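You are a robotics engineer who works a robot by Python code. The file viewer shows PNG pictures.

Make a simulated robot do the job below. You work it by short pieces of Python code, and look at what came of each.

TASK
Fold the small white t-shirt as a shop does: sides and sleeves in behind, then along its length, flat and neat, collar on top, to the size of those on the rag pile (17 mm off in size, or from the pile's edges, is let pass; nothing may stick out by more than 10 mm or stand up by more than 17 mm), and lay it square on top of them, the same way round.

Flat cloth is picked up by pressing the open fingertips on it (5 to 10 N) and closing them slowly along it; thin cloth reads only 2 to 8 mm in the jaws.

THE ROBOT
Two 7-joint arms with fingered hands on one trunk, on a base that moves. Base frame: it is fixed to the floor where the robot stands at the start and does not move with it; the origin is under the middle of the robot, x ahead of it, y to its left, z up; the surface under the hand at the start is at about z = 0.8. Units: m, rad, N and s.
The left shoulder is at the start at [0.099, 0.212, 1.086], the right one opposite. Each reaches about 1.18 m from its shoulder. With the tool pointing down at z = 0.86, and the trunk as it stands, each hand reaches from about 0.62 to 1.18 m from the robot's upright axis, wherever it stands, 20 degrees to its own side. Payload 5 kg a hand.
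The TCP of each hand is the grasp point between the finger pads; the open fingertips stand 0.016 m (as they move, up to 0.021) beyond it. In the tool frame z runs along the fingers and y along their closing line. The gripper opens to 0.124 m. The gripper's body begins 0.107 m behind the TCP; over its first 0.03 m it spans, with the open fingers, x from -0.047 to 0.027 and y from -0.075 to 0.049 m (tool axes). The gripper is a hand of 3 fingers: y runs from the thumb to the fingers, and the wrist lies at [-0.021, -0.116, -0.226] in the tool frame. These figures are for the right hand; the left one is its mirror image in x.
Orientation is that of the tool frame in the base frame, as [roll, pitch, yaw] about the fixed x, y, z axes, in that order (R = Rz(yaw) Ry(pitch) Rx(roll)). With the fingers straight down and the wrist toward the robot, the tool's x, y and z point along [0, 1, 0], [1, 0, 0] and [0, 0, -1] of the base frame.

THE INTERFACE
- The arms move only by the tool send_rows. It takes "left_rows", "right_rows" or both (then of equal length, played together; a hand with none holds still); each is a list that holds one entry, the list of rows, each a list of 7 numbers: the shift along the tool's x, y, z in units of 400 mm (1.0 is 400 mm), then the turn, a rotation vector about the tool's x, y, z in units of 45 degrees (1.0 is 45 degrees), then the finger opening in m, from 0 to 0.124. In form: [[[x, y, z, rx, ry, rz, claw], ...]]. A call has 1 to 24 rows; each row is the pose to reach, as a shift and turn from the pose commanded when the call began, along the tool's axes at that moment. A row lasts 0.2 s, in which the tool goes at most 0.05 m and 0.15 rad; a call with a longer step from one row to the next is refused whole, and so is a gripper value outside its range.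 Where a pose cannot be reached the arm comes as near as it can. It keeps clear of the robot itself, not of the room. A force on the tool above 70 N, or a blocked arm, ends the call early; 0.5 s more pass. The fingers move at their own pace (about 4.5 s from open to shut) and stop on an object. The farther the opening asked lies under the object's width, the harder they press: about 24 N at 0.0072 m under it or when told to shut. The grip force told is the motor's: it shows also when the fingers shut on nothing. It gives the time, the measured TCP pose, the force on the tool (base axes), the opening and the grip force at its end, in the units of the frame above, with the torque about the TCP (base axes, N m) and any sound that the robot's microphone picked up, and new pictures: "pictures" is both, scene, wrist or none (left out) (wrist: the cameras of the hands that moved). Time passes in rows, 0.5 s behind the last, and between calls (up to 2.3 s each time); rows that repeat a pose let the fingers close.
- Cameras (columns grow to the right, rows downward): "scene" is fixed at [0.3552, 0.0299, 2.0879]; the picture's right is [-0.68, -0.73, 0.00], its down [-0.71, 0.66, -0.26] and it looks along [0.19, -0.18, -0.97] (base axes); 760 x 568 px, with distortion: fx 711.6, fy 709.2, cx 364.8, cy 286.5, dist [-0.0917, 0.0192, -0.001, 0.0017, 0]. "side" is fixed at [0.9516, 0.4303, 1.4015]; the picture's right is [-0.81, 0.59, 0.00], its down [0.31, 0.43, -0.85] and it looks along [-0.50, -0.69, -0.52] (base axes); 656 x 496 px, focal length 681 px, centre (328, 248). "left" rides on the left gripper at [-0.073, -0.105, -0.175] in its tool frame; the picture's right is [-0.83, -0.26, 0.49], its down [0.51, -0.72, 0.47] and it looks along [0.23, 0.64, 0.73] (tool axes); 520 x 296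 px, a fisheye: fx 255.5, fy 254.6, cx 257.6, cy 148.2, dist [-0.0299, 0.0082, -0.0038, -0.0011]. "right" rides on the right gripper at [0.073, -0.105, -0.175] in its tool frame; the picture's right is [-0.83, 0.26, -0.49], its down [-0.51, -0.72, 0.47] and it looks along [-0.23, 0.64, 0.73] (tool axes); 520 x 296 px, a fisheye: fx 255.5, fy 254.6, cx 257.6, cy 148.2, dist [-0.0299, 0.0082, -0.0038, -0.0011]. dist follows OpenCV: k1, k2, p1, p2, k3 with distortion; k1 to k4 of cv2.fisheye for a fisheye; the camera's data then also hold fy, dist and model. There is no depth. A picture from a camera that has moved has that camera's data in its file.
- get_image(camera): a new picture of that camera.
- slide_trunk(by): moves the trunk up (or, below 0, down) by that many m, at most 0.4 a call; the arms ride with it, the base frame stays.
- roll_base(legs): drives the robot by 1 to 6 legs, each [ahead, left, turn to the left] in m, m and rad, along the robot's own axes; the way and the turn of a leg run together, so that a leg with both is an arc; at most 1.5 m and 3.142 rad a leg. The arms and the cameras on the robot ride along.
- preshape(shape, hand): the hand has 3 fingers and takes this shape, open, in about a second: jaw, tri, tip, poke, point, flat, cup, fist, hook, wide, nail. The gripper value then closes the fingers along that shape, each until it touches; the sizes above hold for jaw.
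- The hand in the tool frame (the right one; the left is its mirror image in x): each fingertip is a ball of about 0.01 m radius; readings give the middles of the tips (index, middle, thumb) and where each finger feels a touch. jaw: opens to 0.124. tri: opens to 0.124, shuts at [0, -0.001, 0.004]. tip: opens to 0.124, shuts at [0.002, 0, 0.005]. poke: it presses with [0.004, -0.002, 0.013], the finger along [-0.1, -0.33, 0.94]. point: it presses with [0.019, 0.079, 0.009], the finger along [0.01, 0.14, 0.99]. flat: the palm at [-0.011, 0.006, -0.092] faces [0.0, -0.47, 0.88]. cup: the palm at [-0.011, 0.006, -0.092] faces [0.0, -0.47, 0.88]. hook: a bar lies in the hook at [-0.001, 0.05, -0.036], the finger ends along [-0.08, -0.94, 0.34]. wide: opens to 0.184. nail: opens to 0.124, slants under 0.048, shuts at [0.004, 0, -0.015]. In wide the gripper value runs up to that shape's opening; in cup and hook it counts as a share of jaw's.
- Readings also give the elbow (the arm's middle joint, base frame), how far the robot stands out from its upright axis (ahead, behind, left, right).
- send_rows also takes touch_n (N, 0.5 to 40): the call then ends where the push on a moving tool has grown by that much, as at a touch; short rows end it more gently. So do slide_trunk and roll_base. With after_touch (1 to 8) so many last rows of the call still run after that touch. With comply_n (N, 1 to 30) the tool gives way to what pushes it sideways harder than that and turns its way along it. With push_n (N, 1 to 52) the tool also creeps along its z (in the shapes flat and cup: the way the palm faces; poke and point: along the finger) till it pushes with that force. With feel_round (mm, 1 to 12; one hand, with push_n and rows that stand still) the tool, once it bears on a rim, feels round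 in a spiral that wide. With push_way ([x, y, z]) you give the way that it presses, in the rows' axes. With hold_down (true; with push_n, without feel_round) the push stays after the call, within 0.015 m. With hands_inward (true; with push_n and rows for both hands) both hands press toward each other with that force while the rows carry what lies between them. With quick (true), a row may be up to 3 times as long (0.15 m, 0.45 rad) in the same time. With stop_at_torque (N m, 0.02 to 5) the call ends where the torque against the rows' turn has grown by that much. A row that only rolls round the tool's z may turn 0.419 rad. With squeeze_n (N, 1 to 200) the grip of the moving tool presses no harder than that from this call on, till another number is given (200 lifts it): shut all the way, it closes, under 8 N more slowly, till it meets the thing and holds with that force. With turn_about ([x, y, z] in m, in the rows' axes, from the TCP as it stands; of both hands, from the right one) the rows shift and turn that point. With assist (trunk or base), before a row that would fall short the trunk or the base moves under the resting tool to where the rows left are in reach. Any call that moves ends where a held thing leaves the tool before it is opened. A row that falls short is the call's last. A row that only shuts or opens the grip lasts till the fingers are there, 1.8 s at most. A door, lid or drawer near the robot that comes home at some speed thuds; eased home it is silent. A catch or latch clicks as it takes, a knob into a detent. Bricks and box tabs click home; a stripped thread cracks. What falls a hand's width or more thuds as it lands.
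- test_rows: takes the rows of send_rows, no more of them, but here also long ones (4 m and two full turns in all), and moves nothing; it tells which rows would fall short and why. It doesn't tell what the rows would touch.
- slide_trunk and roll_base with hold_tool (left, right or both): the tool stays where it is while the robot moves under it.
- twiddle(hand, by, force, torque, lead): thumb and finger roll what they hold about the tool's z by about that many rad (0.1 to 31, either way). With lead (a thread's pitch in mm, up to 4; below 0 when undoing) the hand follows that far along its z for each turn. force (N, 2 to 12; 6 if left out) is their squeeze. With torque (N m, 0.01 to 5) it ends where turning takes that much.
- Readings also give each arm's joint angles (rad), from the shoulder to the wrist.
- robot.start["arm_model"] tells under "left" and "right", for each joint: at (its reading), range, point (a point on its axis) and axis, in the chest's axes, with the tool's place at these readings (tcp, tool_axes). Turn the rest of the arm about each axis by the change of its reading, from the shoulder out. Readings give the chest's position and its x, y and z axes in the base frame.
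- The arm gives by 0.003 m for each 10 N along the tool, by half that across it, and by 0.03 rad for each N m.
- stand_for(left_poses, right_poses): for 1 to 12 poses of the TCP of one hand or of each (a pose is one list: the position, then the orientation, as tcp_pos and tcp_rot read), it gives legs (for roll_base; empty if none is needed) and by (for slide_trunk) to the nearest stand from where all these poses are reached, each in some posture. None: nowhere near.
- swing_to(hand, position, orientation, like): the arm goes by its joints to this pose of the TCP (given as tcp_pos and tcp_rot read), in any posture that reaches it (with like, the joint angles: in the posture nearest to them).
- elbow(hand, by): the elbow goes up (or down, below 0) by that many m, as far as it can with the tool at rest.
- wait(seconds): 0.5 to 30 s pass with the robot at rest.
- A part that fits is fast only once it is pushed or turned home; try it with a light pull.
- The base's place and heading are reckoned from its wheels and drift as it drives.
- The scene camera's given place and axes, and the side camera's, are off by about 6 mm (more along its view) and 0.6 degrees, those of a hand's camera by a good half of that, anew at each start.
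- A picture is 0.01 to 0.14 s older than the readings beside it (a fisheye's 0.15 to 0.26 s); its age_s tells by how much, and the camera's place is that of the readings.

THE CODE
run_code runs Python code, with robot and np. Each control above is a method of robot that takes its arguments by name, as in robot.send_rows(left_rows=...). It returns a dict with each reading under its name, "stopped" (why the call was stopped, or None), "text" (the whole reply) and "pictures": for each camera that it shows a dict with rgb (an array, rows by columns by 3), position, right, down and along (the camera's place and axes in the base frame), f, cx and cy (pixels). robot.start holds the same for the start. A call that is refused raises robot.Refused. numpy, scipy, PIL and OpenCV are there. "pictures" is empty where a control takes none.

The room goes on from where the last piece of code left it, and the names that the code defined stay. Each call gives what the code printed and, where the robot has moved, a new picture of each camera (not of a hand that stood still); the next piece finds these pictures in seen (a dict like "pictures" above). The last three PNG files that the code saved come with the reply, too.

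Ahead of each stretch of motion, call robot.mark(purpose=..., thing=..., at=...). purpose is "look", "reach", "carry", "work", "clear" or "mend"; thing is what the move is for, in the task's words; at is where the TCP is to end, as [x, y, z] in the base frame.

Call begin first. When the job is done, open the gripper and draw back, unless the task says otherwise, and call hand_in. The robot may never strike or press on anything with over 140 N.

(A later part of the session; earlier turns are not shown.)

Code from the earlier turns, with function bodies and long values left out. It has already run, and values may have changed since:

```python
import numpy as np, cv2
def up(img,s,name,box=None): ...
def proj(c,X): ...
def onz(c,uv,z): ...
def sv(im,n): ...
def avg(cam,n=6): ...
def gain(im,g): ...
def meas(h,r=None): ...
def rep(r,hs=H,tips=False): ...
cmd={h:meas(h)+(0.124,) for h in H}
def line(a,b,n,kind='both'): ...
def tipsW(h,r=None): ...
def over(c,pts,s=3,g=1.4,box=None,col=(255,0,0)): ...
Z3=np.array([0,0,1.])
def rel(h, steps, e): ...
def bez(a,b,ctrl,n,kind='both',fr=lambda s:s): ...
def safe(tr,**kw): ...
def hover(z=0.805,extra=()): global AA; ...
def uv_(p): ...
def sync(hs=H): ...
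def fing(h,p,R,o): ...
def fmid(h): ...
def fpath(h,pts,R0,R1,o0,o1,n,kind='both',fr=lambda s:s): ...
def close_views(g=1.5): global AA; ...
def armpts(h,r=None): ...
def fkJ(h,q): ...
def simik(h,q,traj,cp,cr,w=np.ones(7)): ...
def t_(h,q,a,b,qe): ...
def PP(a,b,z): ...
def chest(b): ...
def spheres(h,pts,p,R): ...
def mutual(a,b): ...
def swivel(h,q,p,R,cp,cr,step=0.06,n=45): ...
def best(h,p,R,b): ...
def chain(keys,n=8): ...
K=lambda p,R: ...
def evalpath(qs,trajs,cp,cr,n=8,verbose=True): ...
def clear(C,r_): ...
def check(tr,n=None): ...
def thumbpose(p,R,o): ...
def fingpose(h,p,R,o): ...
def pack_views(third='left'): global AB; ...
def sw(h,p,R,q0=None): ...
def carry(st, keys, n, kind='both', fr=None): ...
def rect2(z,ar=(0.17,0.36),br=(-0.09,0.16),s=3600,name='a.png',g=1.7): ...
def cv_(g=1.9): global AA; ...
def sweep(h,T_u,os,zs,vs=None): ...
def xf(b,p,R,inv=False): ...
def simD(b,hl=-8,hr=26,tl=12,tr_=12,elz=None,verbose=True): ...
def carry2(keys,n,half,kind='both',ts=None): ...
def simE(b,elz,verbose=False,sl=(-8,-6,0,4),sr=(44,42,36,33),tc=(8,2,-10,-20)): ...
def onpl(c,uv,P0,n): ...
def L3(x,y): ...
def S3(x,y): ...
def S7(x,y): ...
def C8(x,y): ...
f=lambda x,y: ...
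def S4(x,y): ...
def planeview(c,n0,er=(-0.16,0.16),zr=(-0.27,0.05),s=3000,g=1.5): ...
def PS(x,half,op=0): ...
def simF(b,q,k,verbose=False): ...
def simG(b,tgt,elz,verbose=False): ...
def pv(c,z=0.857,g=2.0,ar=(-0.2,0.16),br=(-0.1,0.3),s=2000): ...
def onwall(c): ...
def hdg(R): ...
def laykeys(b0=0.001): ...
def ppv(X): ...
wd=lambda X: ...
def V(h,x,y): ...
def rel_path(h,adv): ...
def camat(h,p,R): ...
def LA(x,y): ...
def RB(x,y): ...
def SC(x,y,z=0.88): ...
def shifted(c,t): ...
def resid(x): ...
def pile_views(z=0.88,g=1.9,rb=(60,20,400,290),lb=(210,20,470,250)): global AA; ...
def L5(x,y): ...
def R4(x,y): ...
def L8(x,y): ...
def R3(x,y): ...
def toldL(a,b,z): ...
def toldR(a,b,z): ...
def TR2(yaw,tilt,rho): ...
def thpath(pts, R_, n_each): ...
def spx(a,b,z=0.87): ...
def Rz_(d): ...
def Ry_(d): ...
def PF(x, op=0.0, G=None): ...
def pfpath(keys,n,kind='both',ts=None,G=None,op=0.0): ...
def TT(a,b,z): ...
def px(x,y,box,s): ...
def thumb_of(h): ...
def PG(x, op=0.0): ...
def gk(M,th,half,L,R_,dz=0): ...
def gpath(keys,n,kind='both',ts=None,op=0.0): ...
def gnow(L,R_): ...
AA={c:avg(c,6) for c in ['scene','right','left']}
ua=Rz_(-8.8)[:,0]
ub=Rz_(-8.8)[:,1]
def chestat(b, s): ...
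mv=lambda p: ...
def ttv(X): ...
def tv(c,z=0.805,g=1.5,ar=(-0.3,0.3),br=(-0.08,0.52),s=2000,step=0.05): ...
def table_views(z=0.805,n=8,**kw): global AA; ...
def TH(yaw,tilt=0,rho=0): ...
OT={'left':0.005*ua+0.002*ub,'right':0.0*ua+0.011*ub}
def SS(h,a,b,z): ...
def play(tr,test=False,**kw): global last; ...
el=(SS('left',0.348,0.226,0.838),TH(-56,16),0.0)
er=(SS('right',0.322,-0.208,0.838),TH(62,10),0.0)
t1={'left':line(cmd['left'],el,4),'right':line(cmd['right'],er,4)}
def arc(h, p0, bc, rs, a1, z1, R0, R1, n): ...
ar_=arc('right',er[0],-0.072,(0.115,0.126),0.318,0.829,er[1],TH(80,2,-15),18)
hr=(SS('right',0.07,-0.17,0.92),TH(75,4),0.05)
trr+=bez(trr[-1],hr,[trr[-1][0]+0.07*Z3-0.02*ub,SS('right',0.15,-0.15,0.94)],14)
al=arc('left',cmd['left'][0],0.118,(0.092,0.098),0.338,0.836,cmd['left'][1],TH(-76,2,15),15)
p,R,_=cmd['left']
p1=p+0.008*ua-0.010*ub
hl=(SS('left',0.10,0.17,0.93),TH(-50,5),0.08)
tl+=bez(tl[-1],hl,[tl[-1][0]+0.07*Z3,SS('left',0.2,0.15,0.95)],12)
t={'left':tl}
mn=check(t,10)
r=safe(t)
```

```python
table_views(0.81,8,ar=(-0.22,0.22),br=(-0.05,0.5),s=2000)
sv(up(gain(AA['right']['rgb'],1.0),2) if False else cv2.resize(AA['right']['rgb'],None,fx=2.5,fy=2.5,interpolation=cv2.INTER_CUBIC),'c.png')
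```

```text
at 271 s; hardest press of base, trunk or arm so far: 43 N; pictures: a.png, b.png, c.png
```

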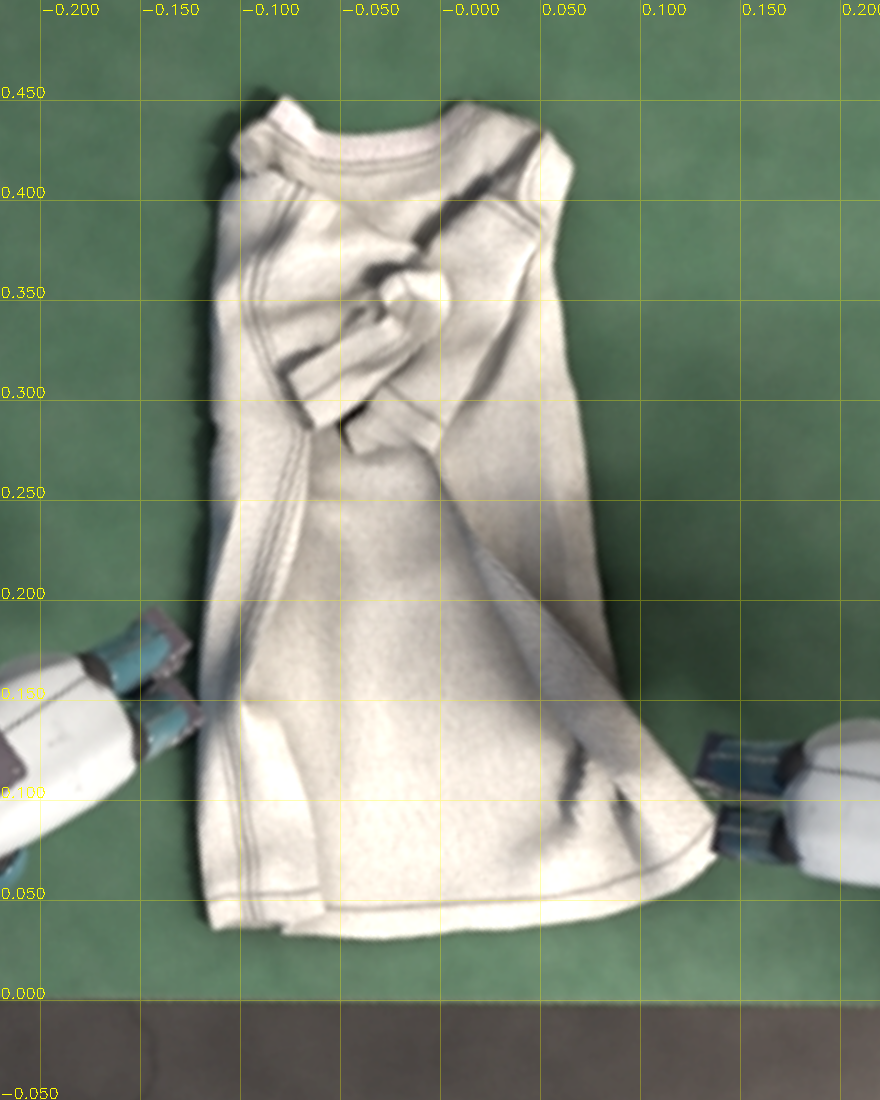

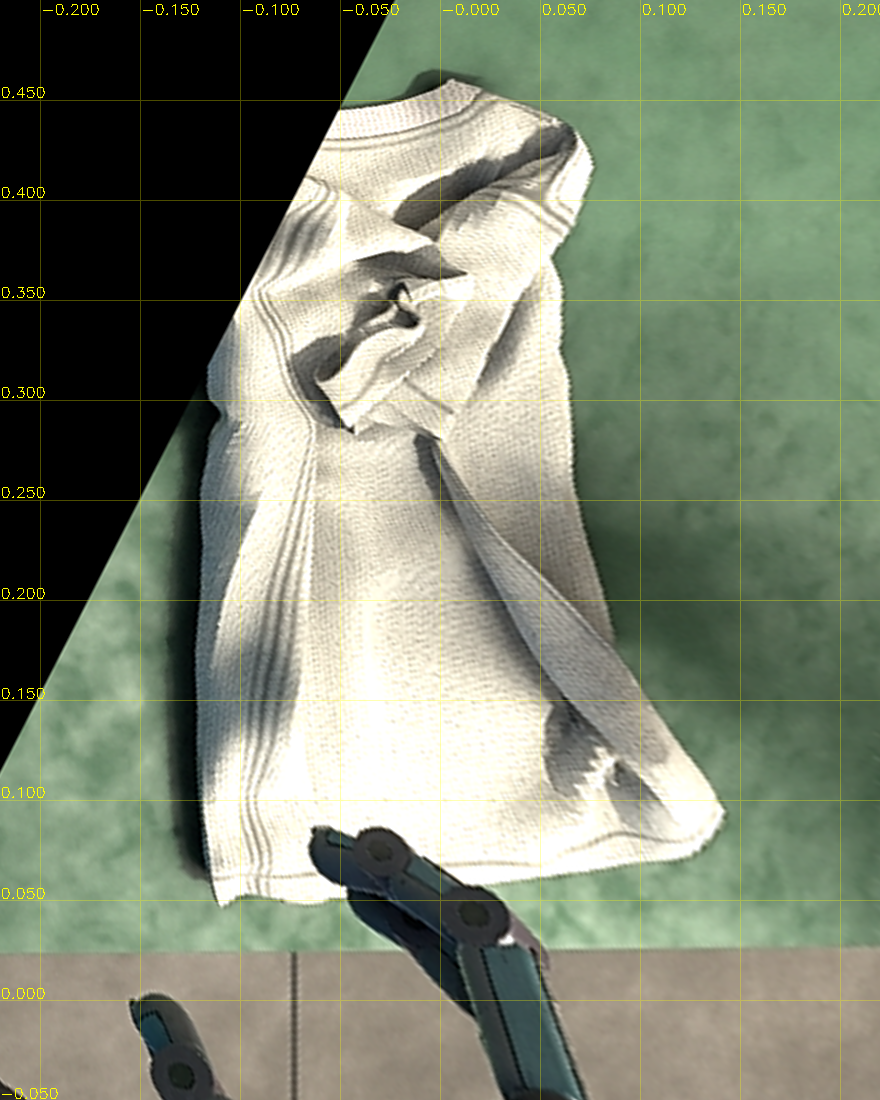

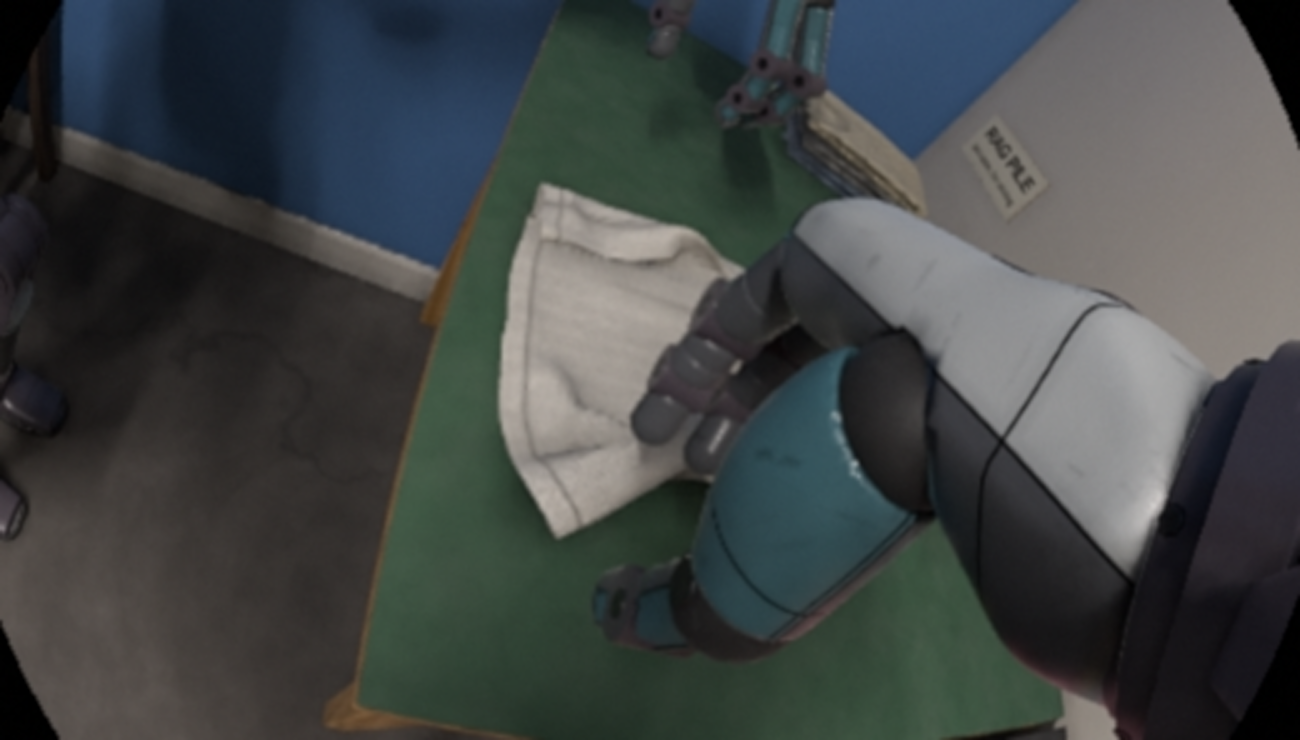

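```python
cS_,cD_,cR_=AA['scene'],AA['side'],AA['right']
u=proj(cS_,TT(0.078,-0.137,0.81))[0]; v=proj(cD_,TT(0.092,-0.141,0.81))[0]
print(u,v)
b1=(int(u[0])-60,int(u[1])-60,int(u[0])+60,int(u[1])+60); b2=(int(v[0])-110,int(v[1])-80,int(v[0])+110,int(v[1])+100)
up(gain(cS_['rgb'],1.3),7,'a.png',b1); up(gain(cD_['rgb'],1.2),5,'b.png',b2); print(b1,b2)
b3=(170,60,330,240); up(gain(cR_['rgb'],1.5),6,'c.png',b3)
for z in [0.805,0.815,0.825,0.835,0.845]:
    print(z,ttv(onz(cS_,u,z)),ttv(onz(cD_,v,z)),ttv(onz(cR_,(223,214.5),z)+OT['right']))
print(OT)
```

```text
[424.1221 368.3075] [368.8785 305.4406]
(364, 308, 484, 428) (258, 225, 478, 405)
0.805 [ 0.0784 -0.1377  0.805 ] [ 0.0884 -0.1469  0.805 ] [ 0.0838 -0.1408  0.805 ]
0.815 [ 0.0776 -0.1362  0.815 ] [ 0.0955 -0.1353  0.815 ] [ 0.0797 -0.1451  0.815 ]
0.825 [ 0.0769 -0.1346  0.825 ] [ 0.1025 -0.1237  0.825 ] [ 0.0756 -0.1495  0.825 ]
0.835 [ 0.0761 -0.1331  0.835 ] [ 0.1096 -0.1121  0.835 ] [ 0.0715 -0.1538  0.835 ]
0.845 [ 0.0753 -0.1316  0.845 ] [ 0.1166 -0.1005  0.845 ] [ 0.0675 -0.1581  0.845 ]
{'left': array([0.0052, 0.0012, 0.    ]), 'right': array([0.0017, 0.0109, 0.    ])}
at 271 s; hardest press of base, trunk or arm so far: 43 N; pictures: a.png, b.png, c.png
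```

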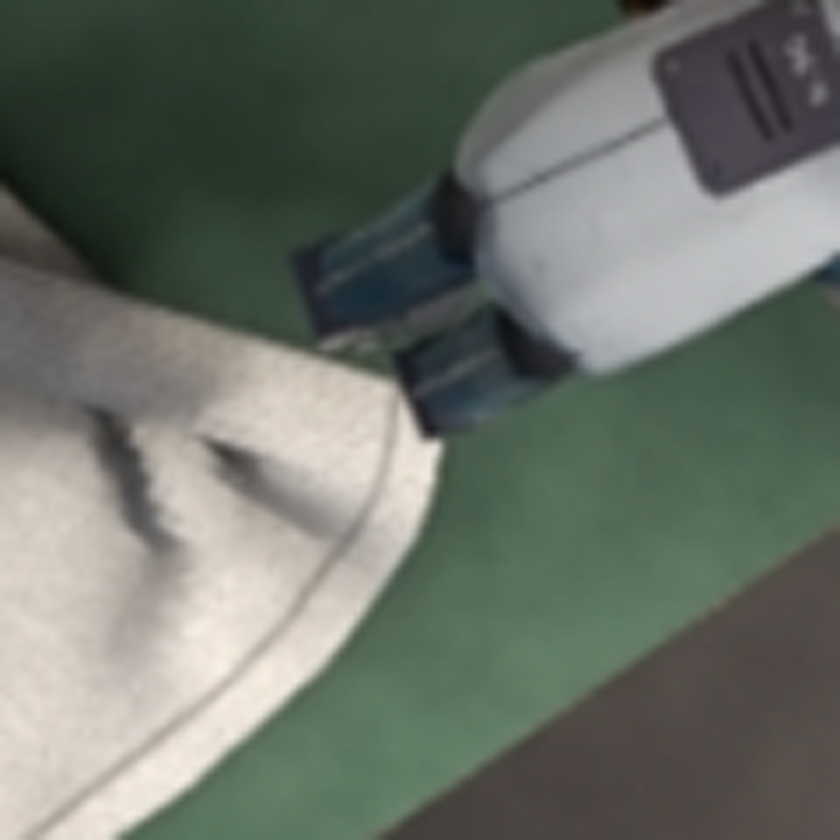

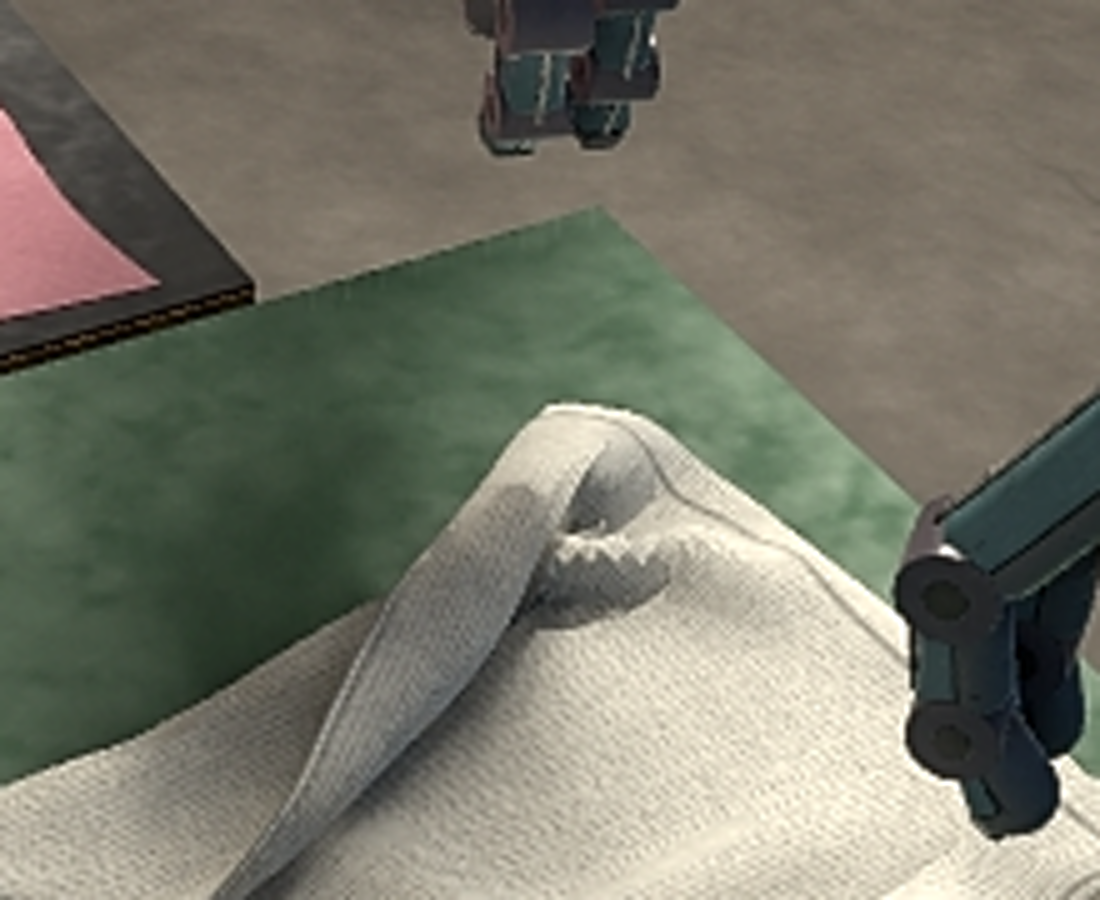

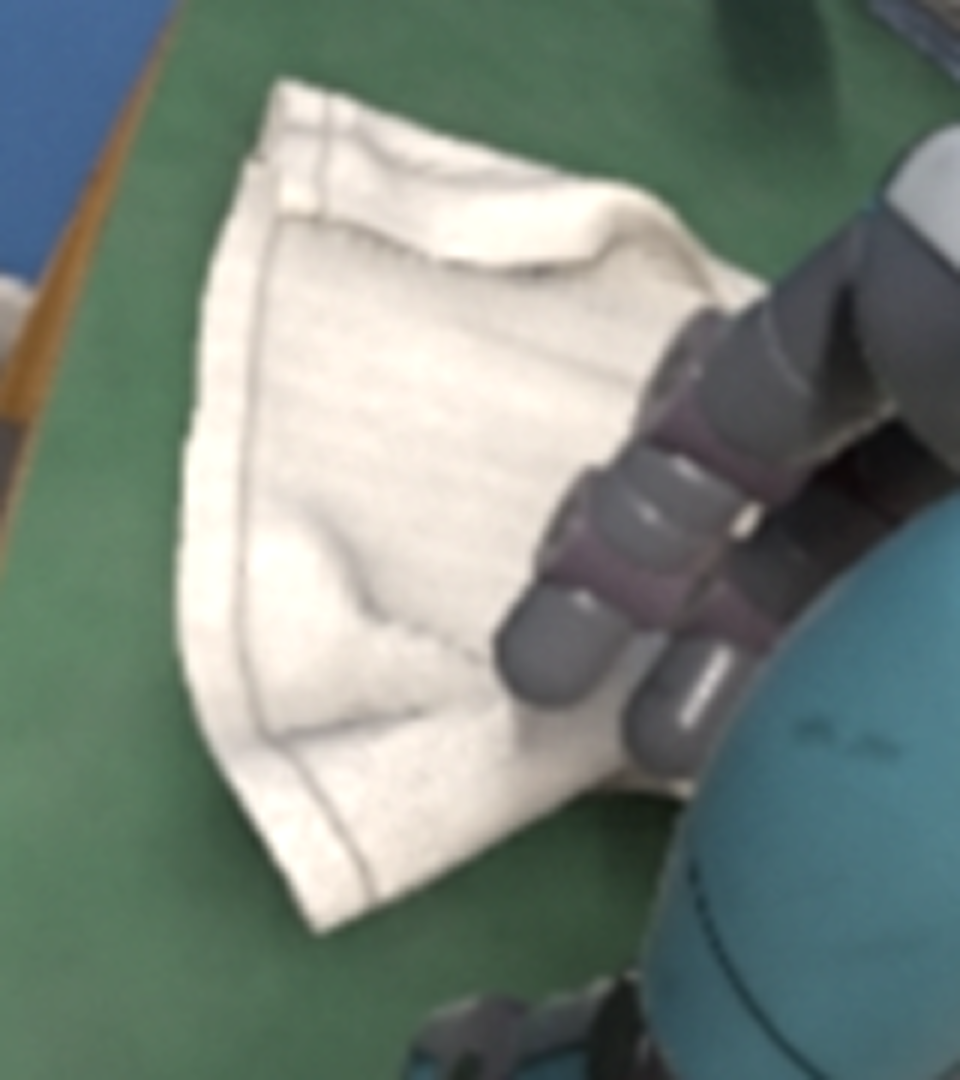

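```python
Rr=TH(80,3,-2)
o=0.042
tgt=fing('right',SS('right',0.076,-0.109,0.8135),Rr,o)
print(ttv(tgt[0]+OT['right']), ttv(cmd['right'][0]+OT['right']))
pre=(tgt[0]+Z3*0.022,Rr,o)
tr=bez(cmd['right'],pre,[pre[0]+Z3*0.04],5)
print(check({'right':tr+[tgt]}))
robot.mark(purpose='reach',thing='small white t-shirt',at=list(tgt[0]))
r=play({'right':tr})
r=play({'right':line(cmd['right'],(tgt[0]-Z3*0.006,Rr,o),7,'lin')},touch_n=4)
rep(r,['right'],True); print([ttv(x+OT['right']) for x in tipsW('right')])
```

```text
[ 0.067  -0.1391  0.8167] [ 0.07 -0.17  0.92]
   Lpanel Lwall Ltab Rwall Rtab mutual mgL mgR errL errR
0 [ 0.147  0.526  0.147  0.539  0.109  0.237  0.368  0.619 -0.    -0.001] [0.16 0.44 0.85] [-0.01 -0.5   0.93]
[ 0.1466  0.5256  0.1467  0.5387  0.1093  0.2367  0.3678  0.6186 -0.0001
 -0.0005]
t 274.6 stopped stopped in row 7 (right hand): the force on the tool changed by as much as was asked; the commanded pose now lies on the row's line, as far along as the tool got
  right [ 0.408  -0.1894  0.8196] yaw 71.3 z [ 0.049  0.037 -0.998] F [-0.3, 0.2, 1.1] op 0.0424 gf 0.0 [[0.0091, 0.0294, 0.005], [-0.0158, 0.0301, 0.0053], [0.0001, -0.0321, 0.0027]]
   {"right joints allow a turn about the tool's z of": [3.316, -2.443], 'hardest press of base, trunk or arm so far': '43 N', 'stopped in row 7 (right hand)': "the force on the tool changed by as much as was asked; the commanded pose now lies on the row's line, as far along as the tool got"}
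[array([ 0.0632, -0.1092,  0.8158]), array([ 0.0878, -0.1129,  0.8164]), array([ 0.0614, -0.1714,  0.8153])]
at 275 s; hardest press of base, trunk or arm so far: 43 N; pictures: scene, right, side
```

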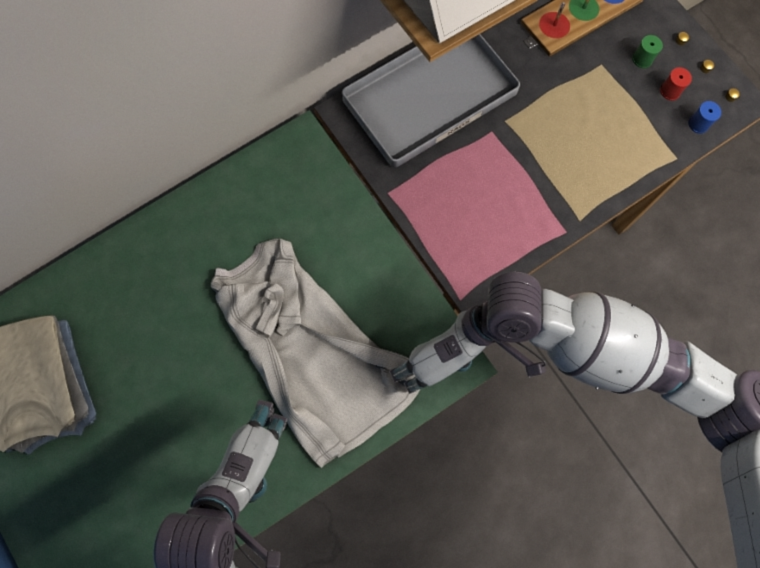

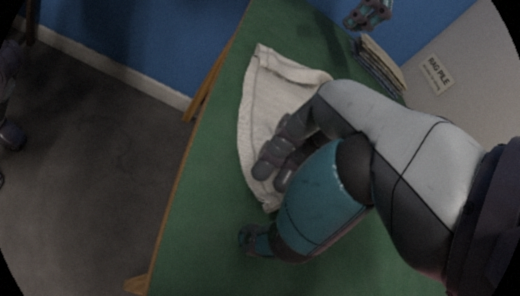

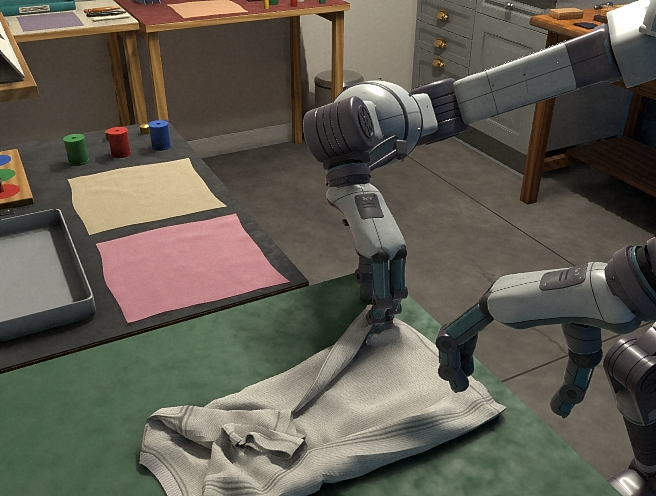

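```python
AA={c:avg(c,6) for c in ['scene','side','right']}
sv(over(AA['right'],tipsW('right'),s=7,g=1.6,box=(200,110,340,275)),'a.png')
up(gain(AA['side']['rgb'],1.3),6,'b.png',(300,250,460,380))
print(ttv(onz(AA['right'],(268,211),0.815)+OT['right']))
```

```text
[ 0.0786 -0.1445  0.815 ]
at 275 s; hardest press of base, trunk or arm so far: 43 N; pictures: a.png, b.png
```

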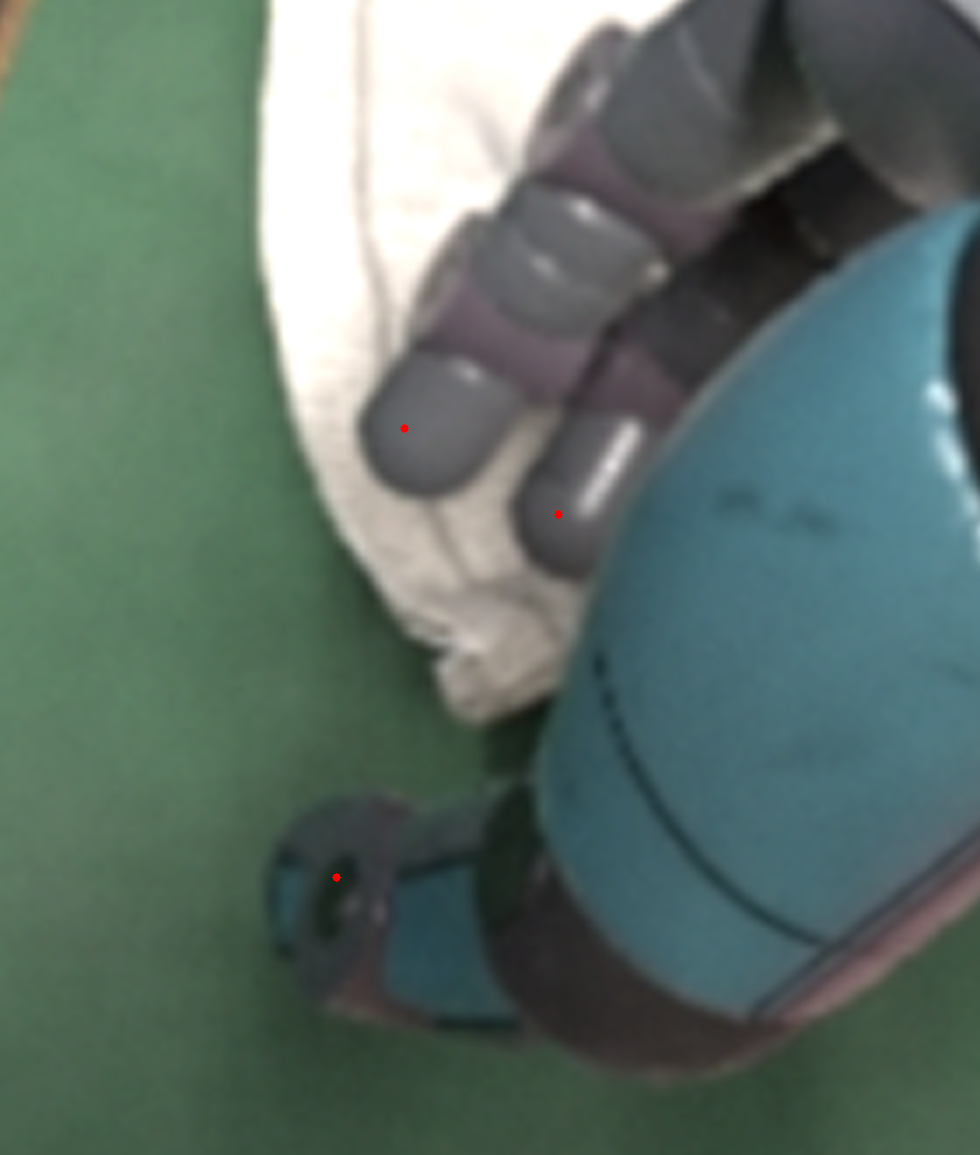

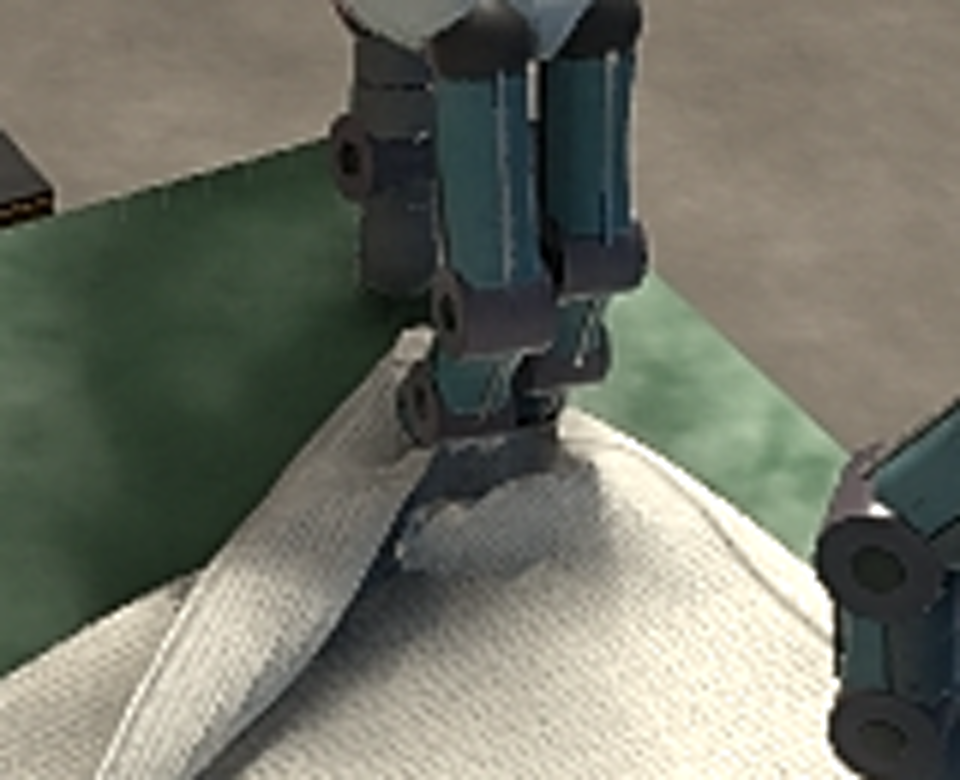

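```python
p0,R0_,_=cmd['right']; p0=meas('right')[0]
Pf=p0+R0_@np.array([-0.0035,o/2+0.010,0.005])
n=9
tr=[fing('right',Pf-R0_[:,1]*0.004*(i/n)-Z3*0.0012,R0_,o*(1-i/n)) for i in range(1,n+1)]
tr+= [tr[-1]]*3
robot.mark(purpose='reach',thing='small white t-shirt',at=list(tr[-1][0]))
r=play({'right':tr}); rep(r,['right'],True); print([ttv(x+OT['right']) for x in tipsW('right')])
print([ (k,v) for k,v in r.items() if 'touch' in k or 'feel' in k])
AA={c:avg(c,6) for c in ['scene','side','right']}
sv(over(AA['right'],tipsW('right'),s=7,g=1.6,box=(200,110,340,275)),'a.png')
up(gain(AA['side']['rgb'],1.3),6,'b.png',(300,250,460,380))
```

```text
t 277.4 stopped None
  right [ 0.414  -0.1733  0.8196] yaw 71.3 z [ 0.049  0.037 -0.998] F [0.0, -0.3, 1.2] op 0.0 gf 24.0 [[0.0103, 0.0046, 0.0059], [-0.0148, 0.0013, 0.0041], [0.0006, -0.0039, 0.0043]]
   {'left_mean force': [-0.09, 0.22, 0.46], 'right_mean force': [-0.09, -0.08, 1.33], "right joints allow a turn about the tool's z of": [3.316, -2.443], 'hardest press of base, trunk or arm so far': '43 N'}
[array([ 0.0613, -0.1165,  0.8136]), array([ 0.0853, -0.1242,  0.8161]), array([ 0.0693, -0.1267,  0.8151])]
[]
at 278 s; hardest press of base, trunk or arm so far: 43 N; pictures: scene, right, side, a.png, b.png
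```

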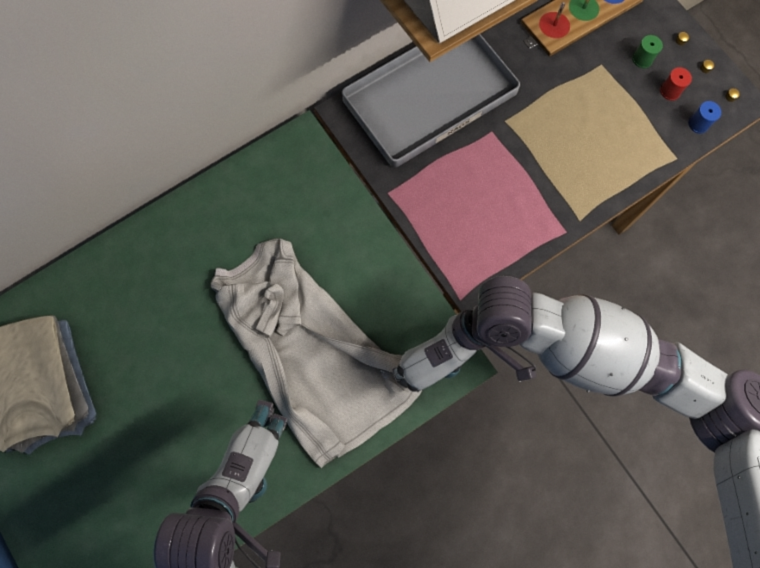

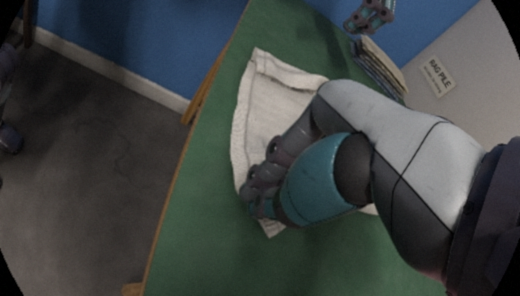

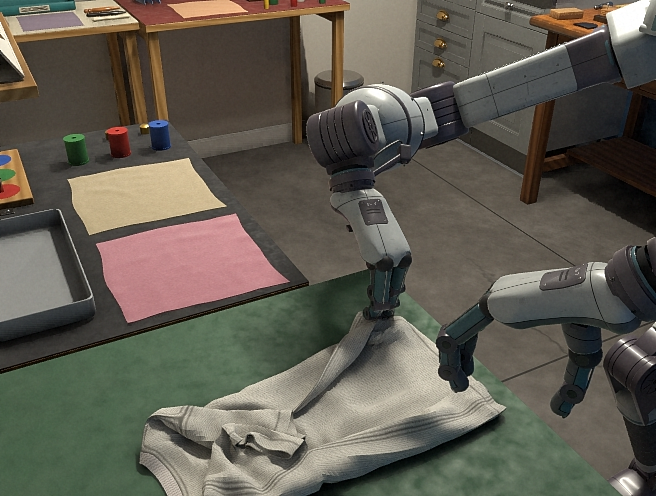

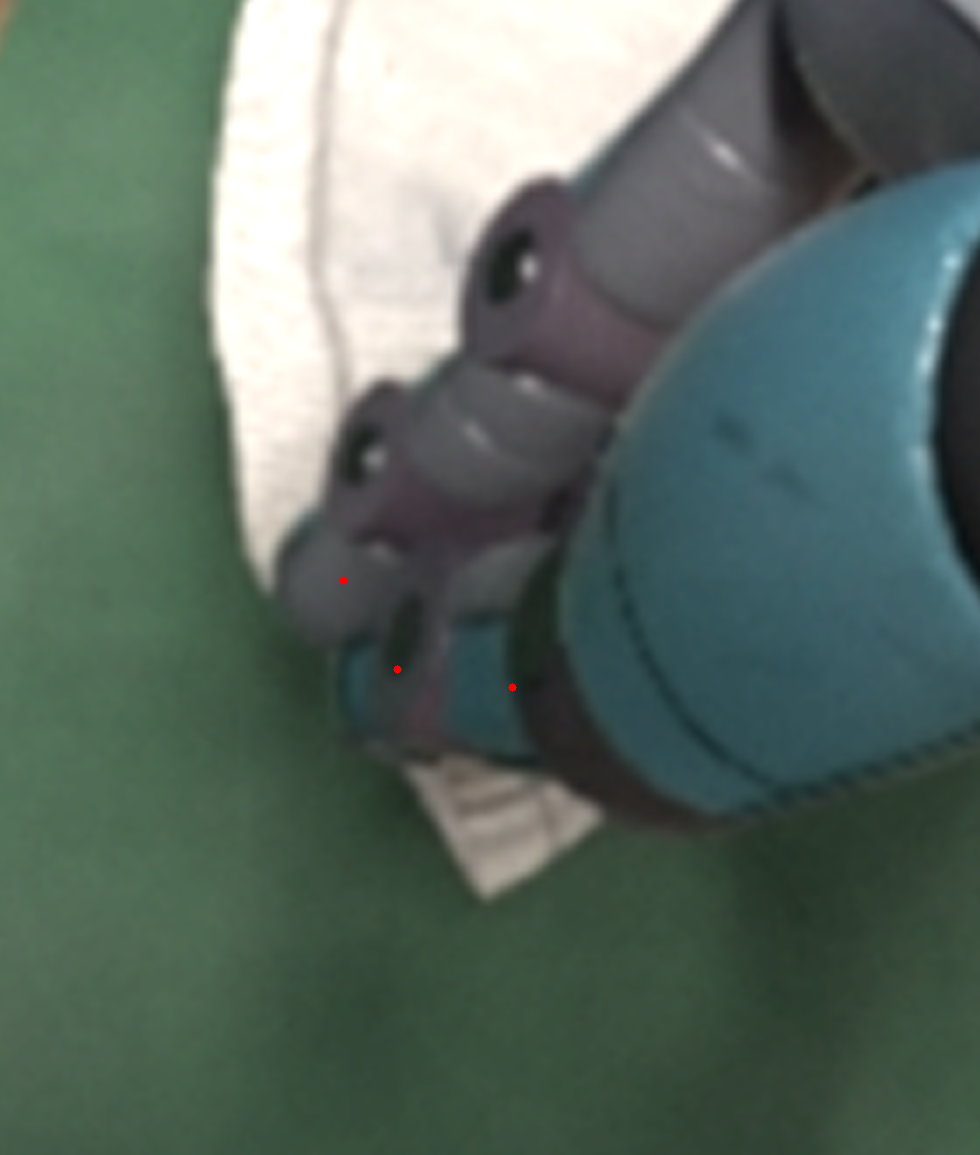

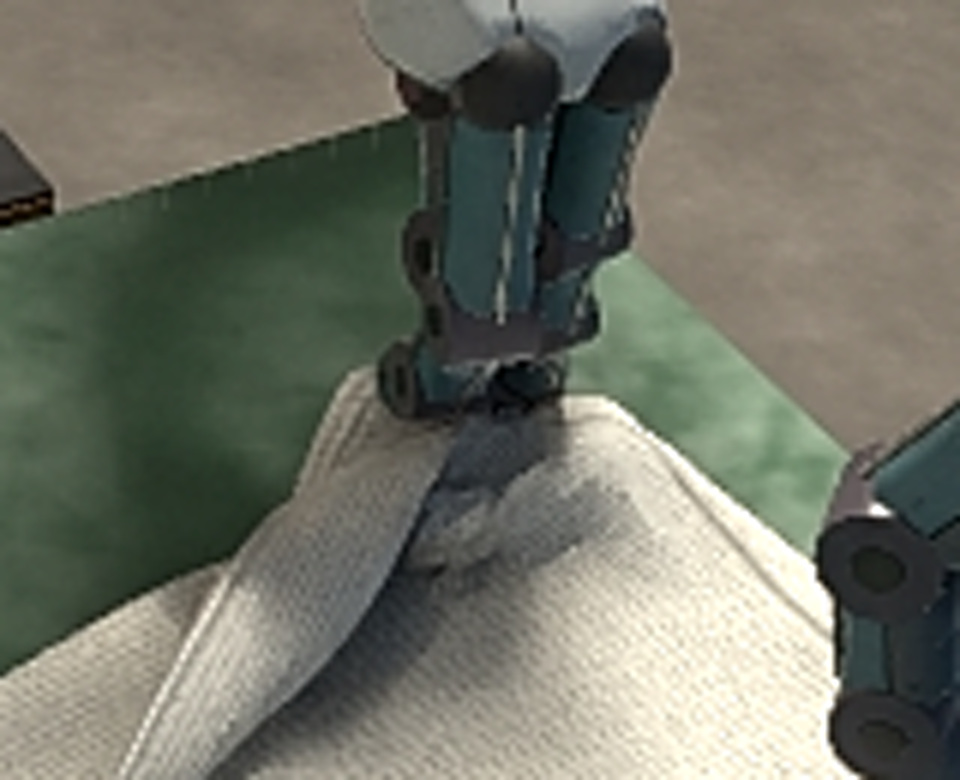

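```python
p0=cmd['right'][0]; R1=TH(86,-4,-2)
A_=arc('right',p0,-0.055,(0.062,0.05),0.052,0.826,R0_,R1,12)
for t in A_: print(ttv(t[0]+OT['right']))
print(check({'right':A_}))
robot.mark(purpose='work',thing='small white t-shirt',at=list(A_[-1][0]))
r=play({'right':A_[:5]}); rep(r,['right'])
AA={c:avg(c,6) for c in ['scene','side','right']}
sv(over(AA['right'],tipsW('right'),s=5,g=1.6,box=(170,60,370,285)),'a.png')
up(gain(AA['side']['rgb'],1.3),5,'b.png',(280,230,510,430))
```

```text
[ 0.0689 -0.1213  0.8288]
[ 0.0677 -0.1164  0.8409]
[ 0.0662 -0.1076  0.8535]
[ 0.0645 -0.0945  0.8644]
[ 0.0627 -0.0781  0.8716]
[ 0.0609 -0.0602  0.8738]
[ 0.0591 -0.0431  0.8697]
[ 0.0573 -0.0296  0.8609]
[ 0.0556 -0.0194  0.8512]
[ 0.0541 -0.012   0.8418]
[ 0.0529 -0.0074  0.833 ]
[ 0.052 -0.005  0.826]
   Lpanel Lwall Ltab Rwall Rtab mutual mgL mgR errL errR
0 [ 0.147  0.526  0.147  0.536  0.122  0.102  0.368  0.599 -0.    -0.001] [0.16 0.44 0.85] [ 0.07 -0.42  0.93]
[ 0.1466  0.5256  0.1468  0.5362  0.1216  0.1018  0.3679  0.5995 -0.0001
 -0.0007]
t 279.1 stopped None
  right [ 0.4131 -0.1275  0.8716] yaw 73.5 z [ 0.035 -0.002 -0.999] F [-0.2, -0.2, 0.5] op 0.0 gf 3.1 
   {"right joints allow a turn about the tool's z of": [3.316, -2.618], 'hardest press of base, trunk or arm so far': '43 N'}
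at 280 s; hardest press of base, trunk or arm so far: 43 N; pictures: scene, right, side, a.png, b.png
```

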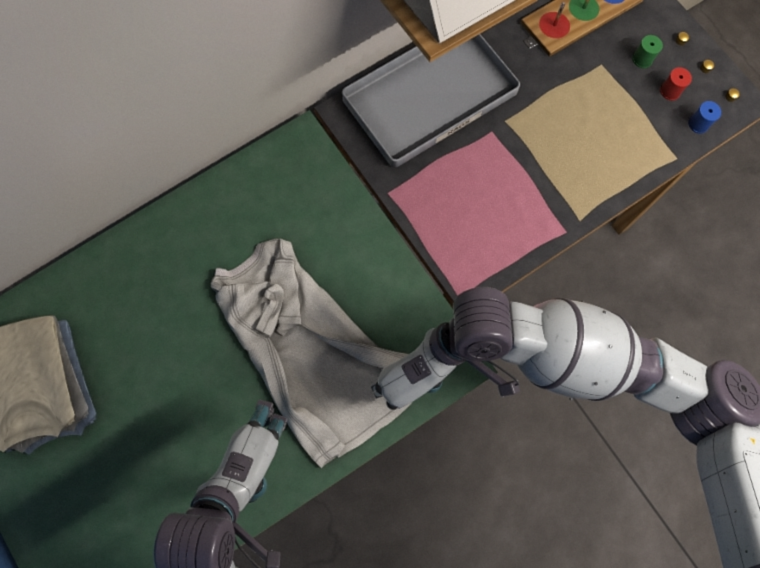

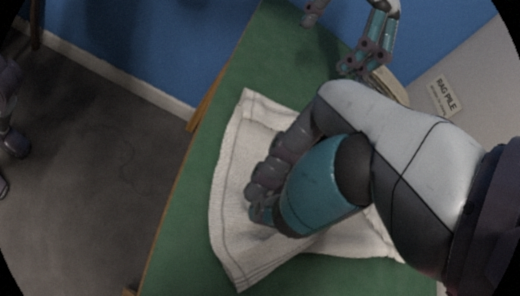

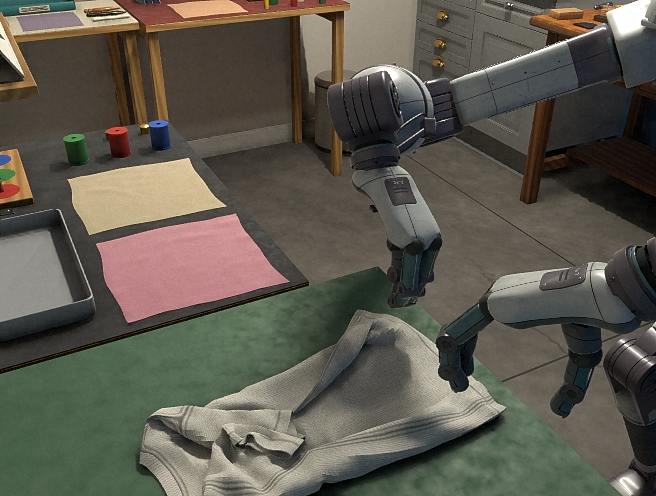

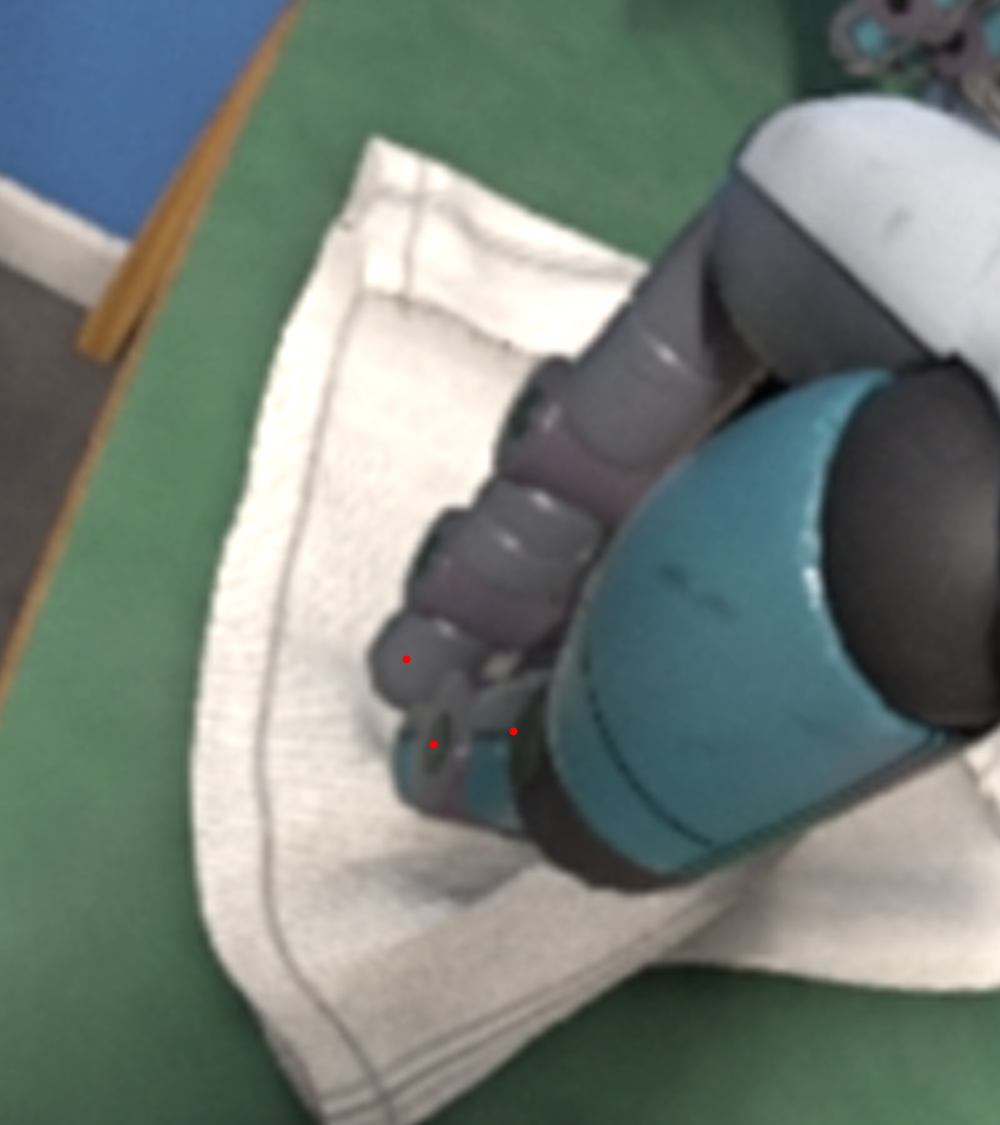

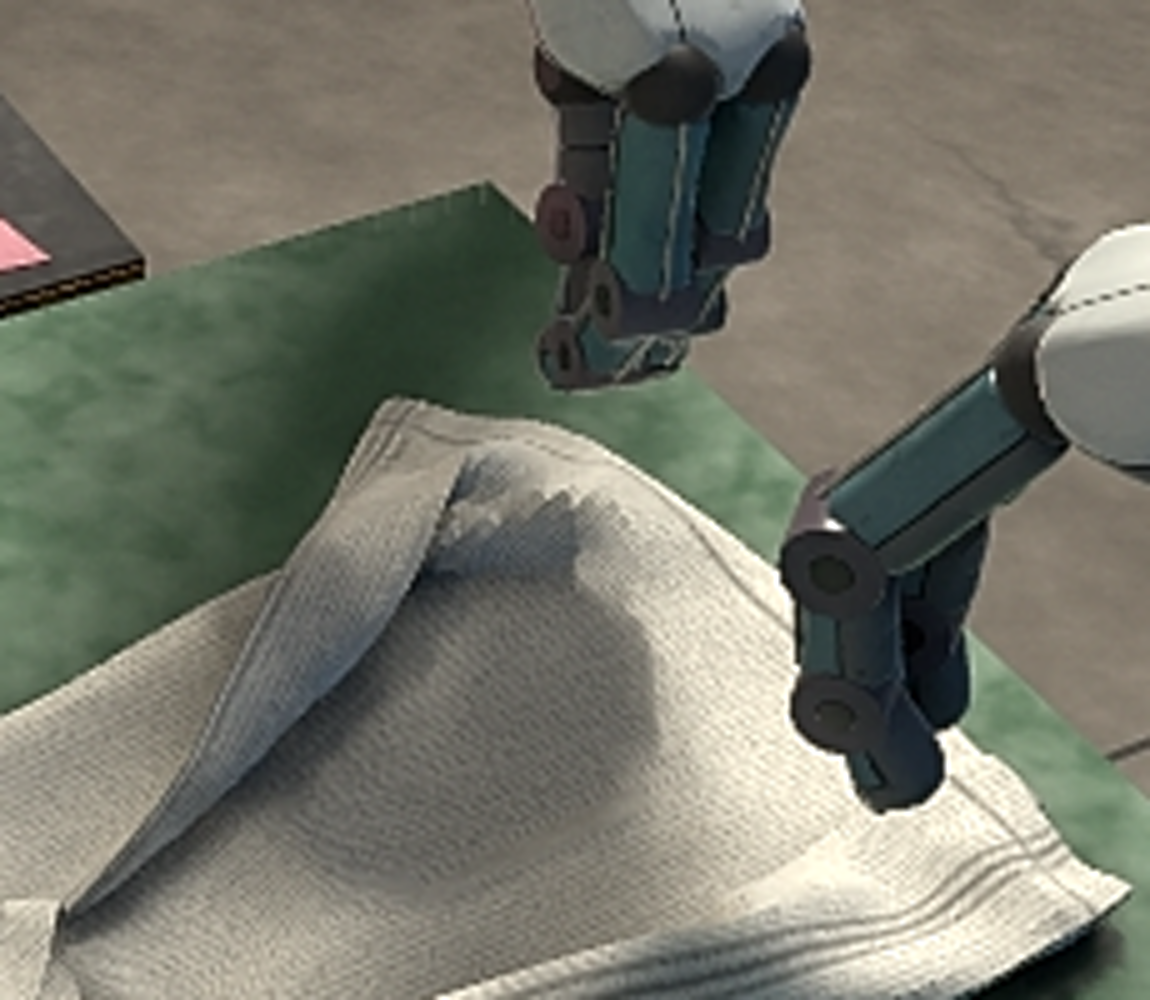

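```python
cR=dict(AA['right']); cR['position']=cR['position']+OT['right']
kw=dict(ar=(-0.05,0.22),br=(-0.02,0.26),s=3500,step=0.02)
sv(tv(cR,0.812,g=1.6,**kw),'a.png'); sv(tv(AA['side'],0.812,g=1.3,**kw),'b.png')
```

```text
at 280 s; hardest press of base, trunk or arm so far: 43 N; pictures: a.png, b.png
```

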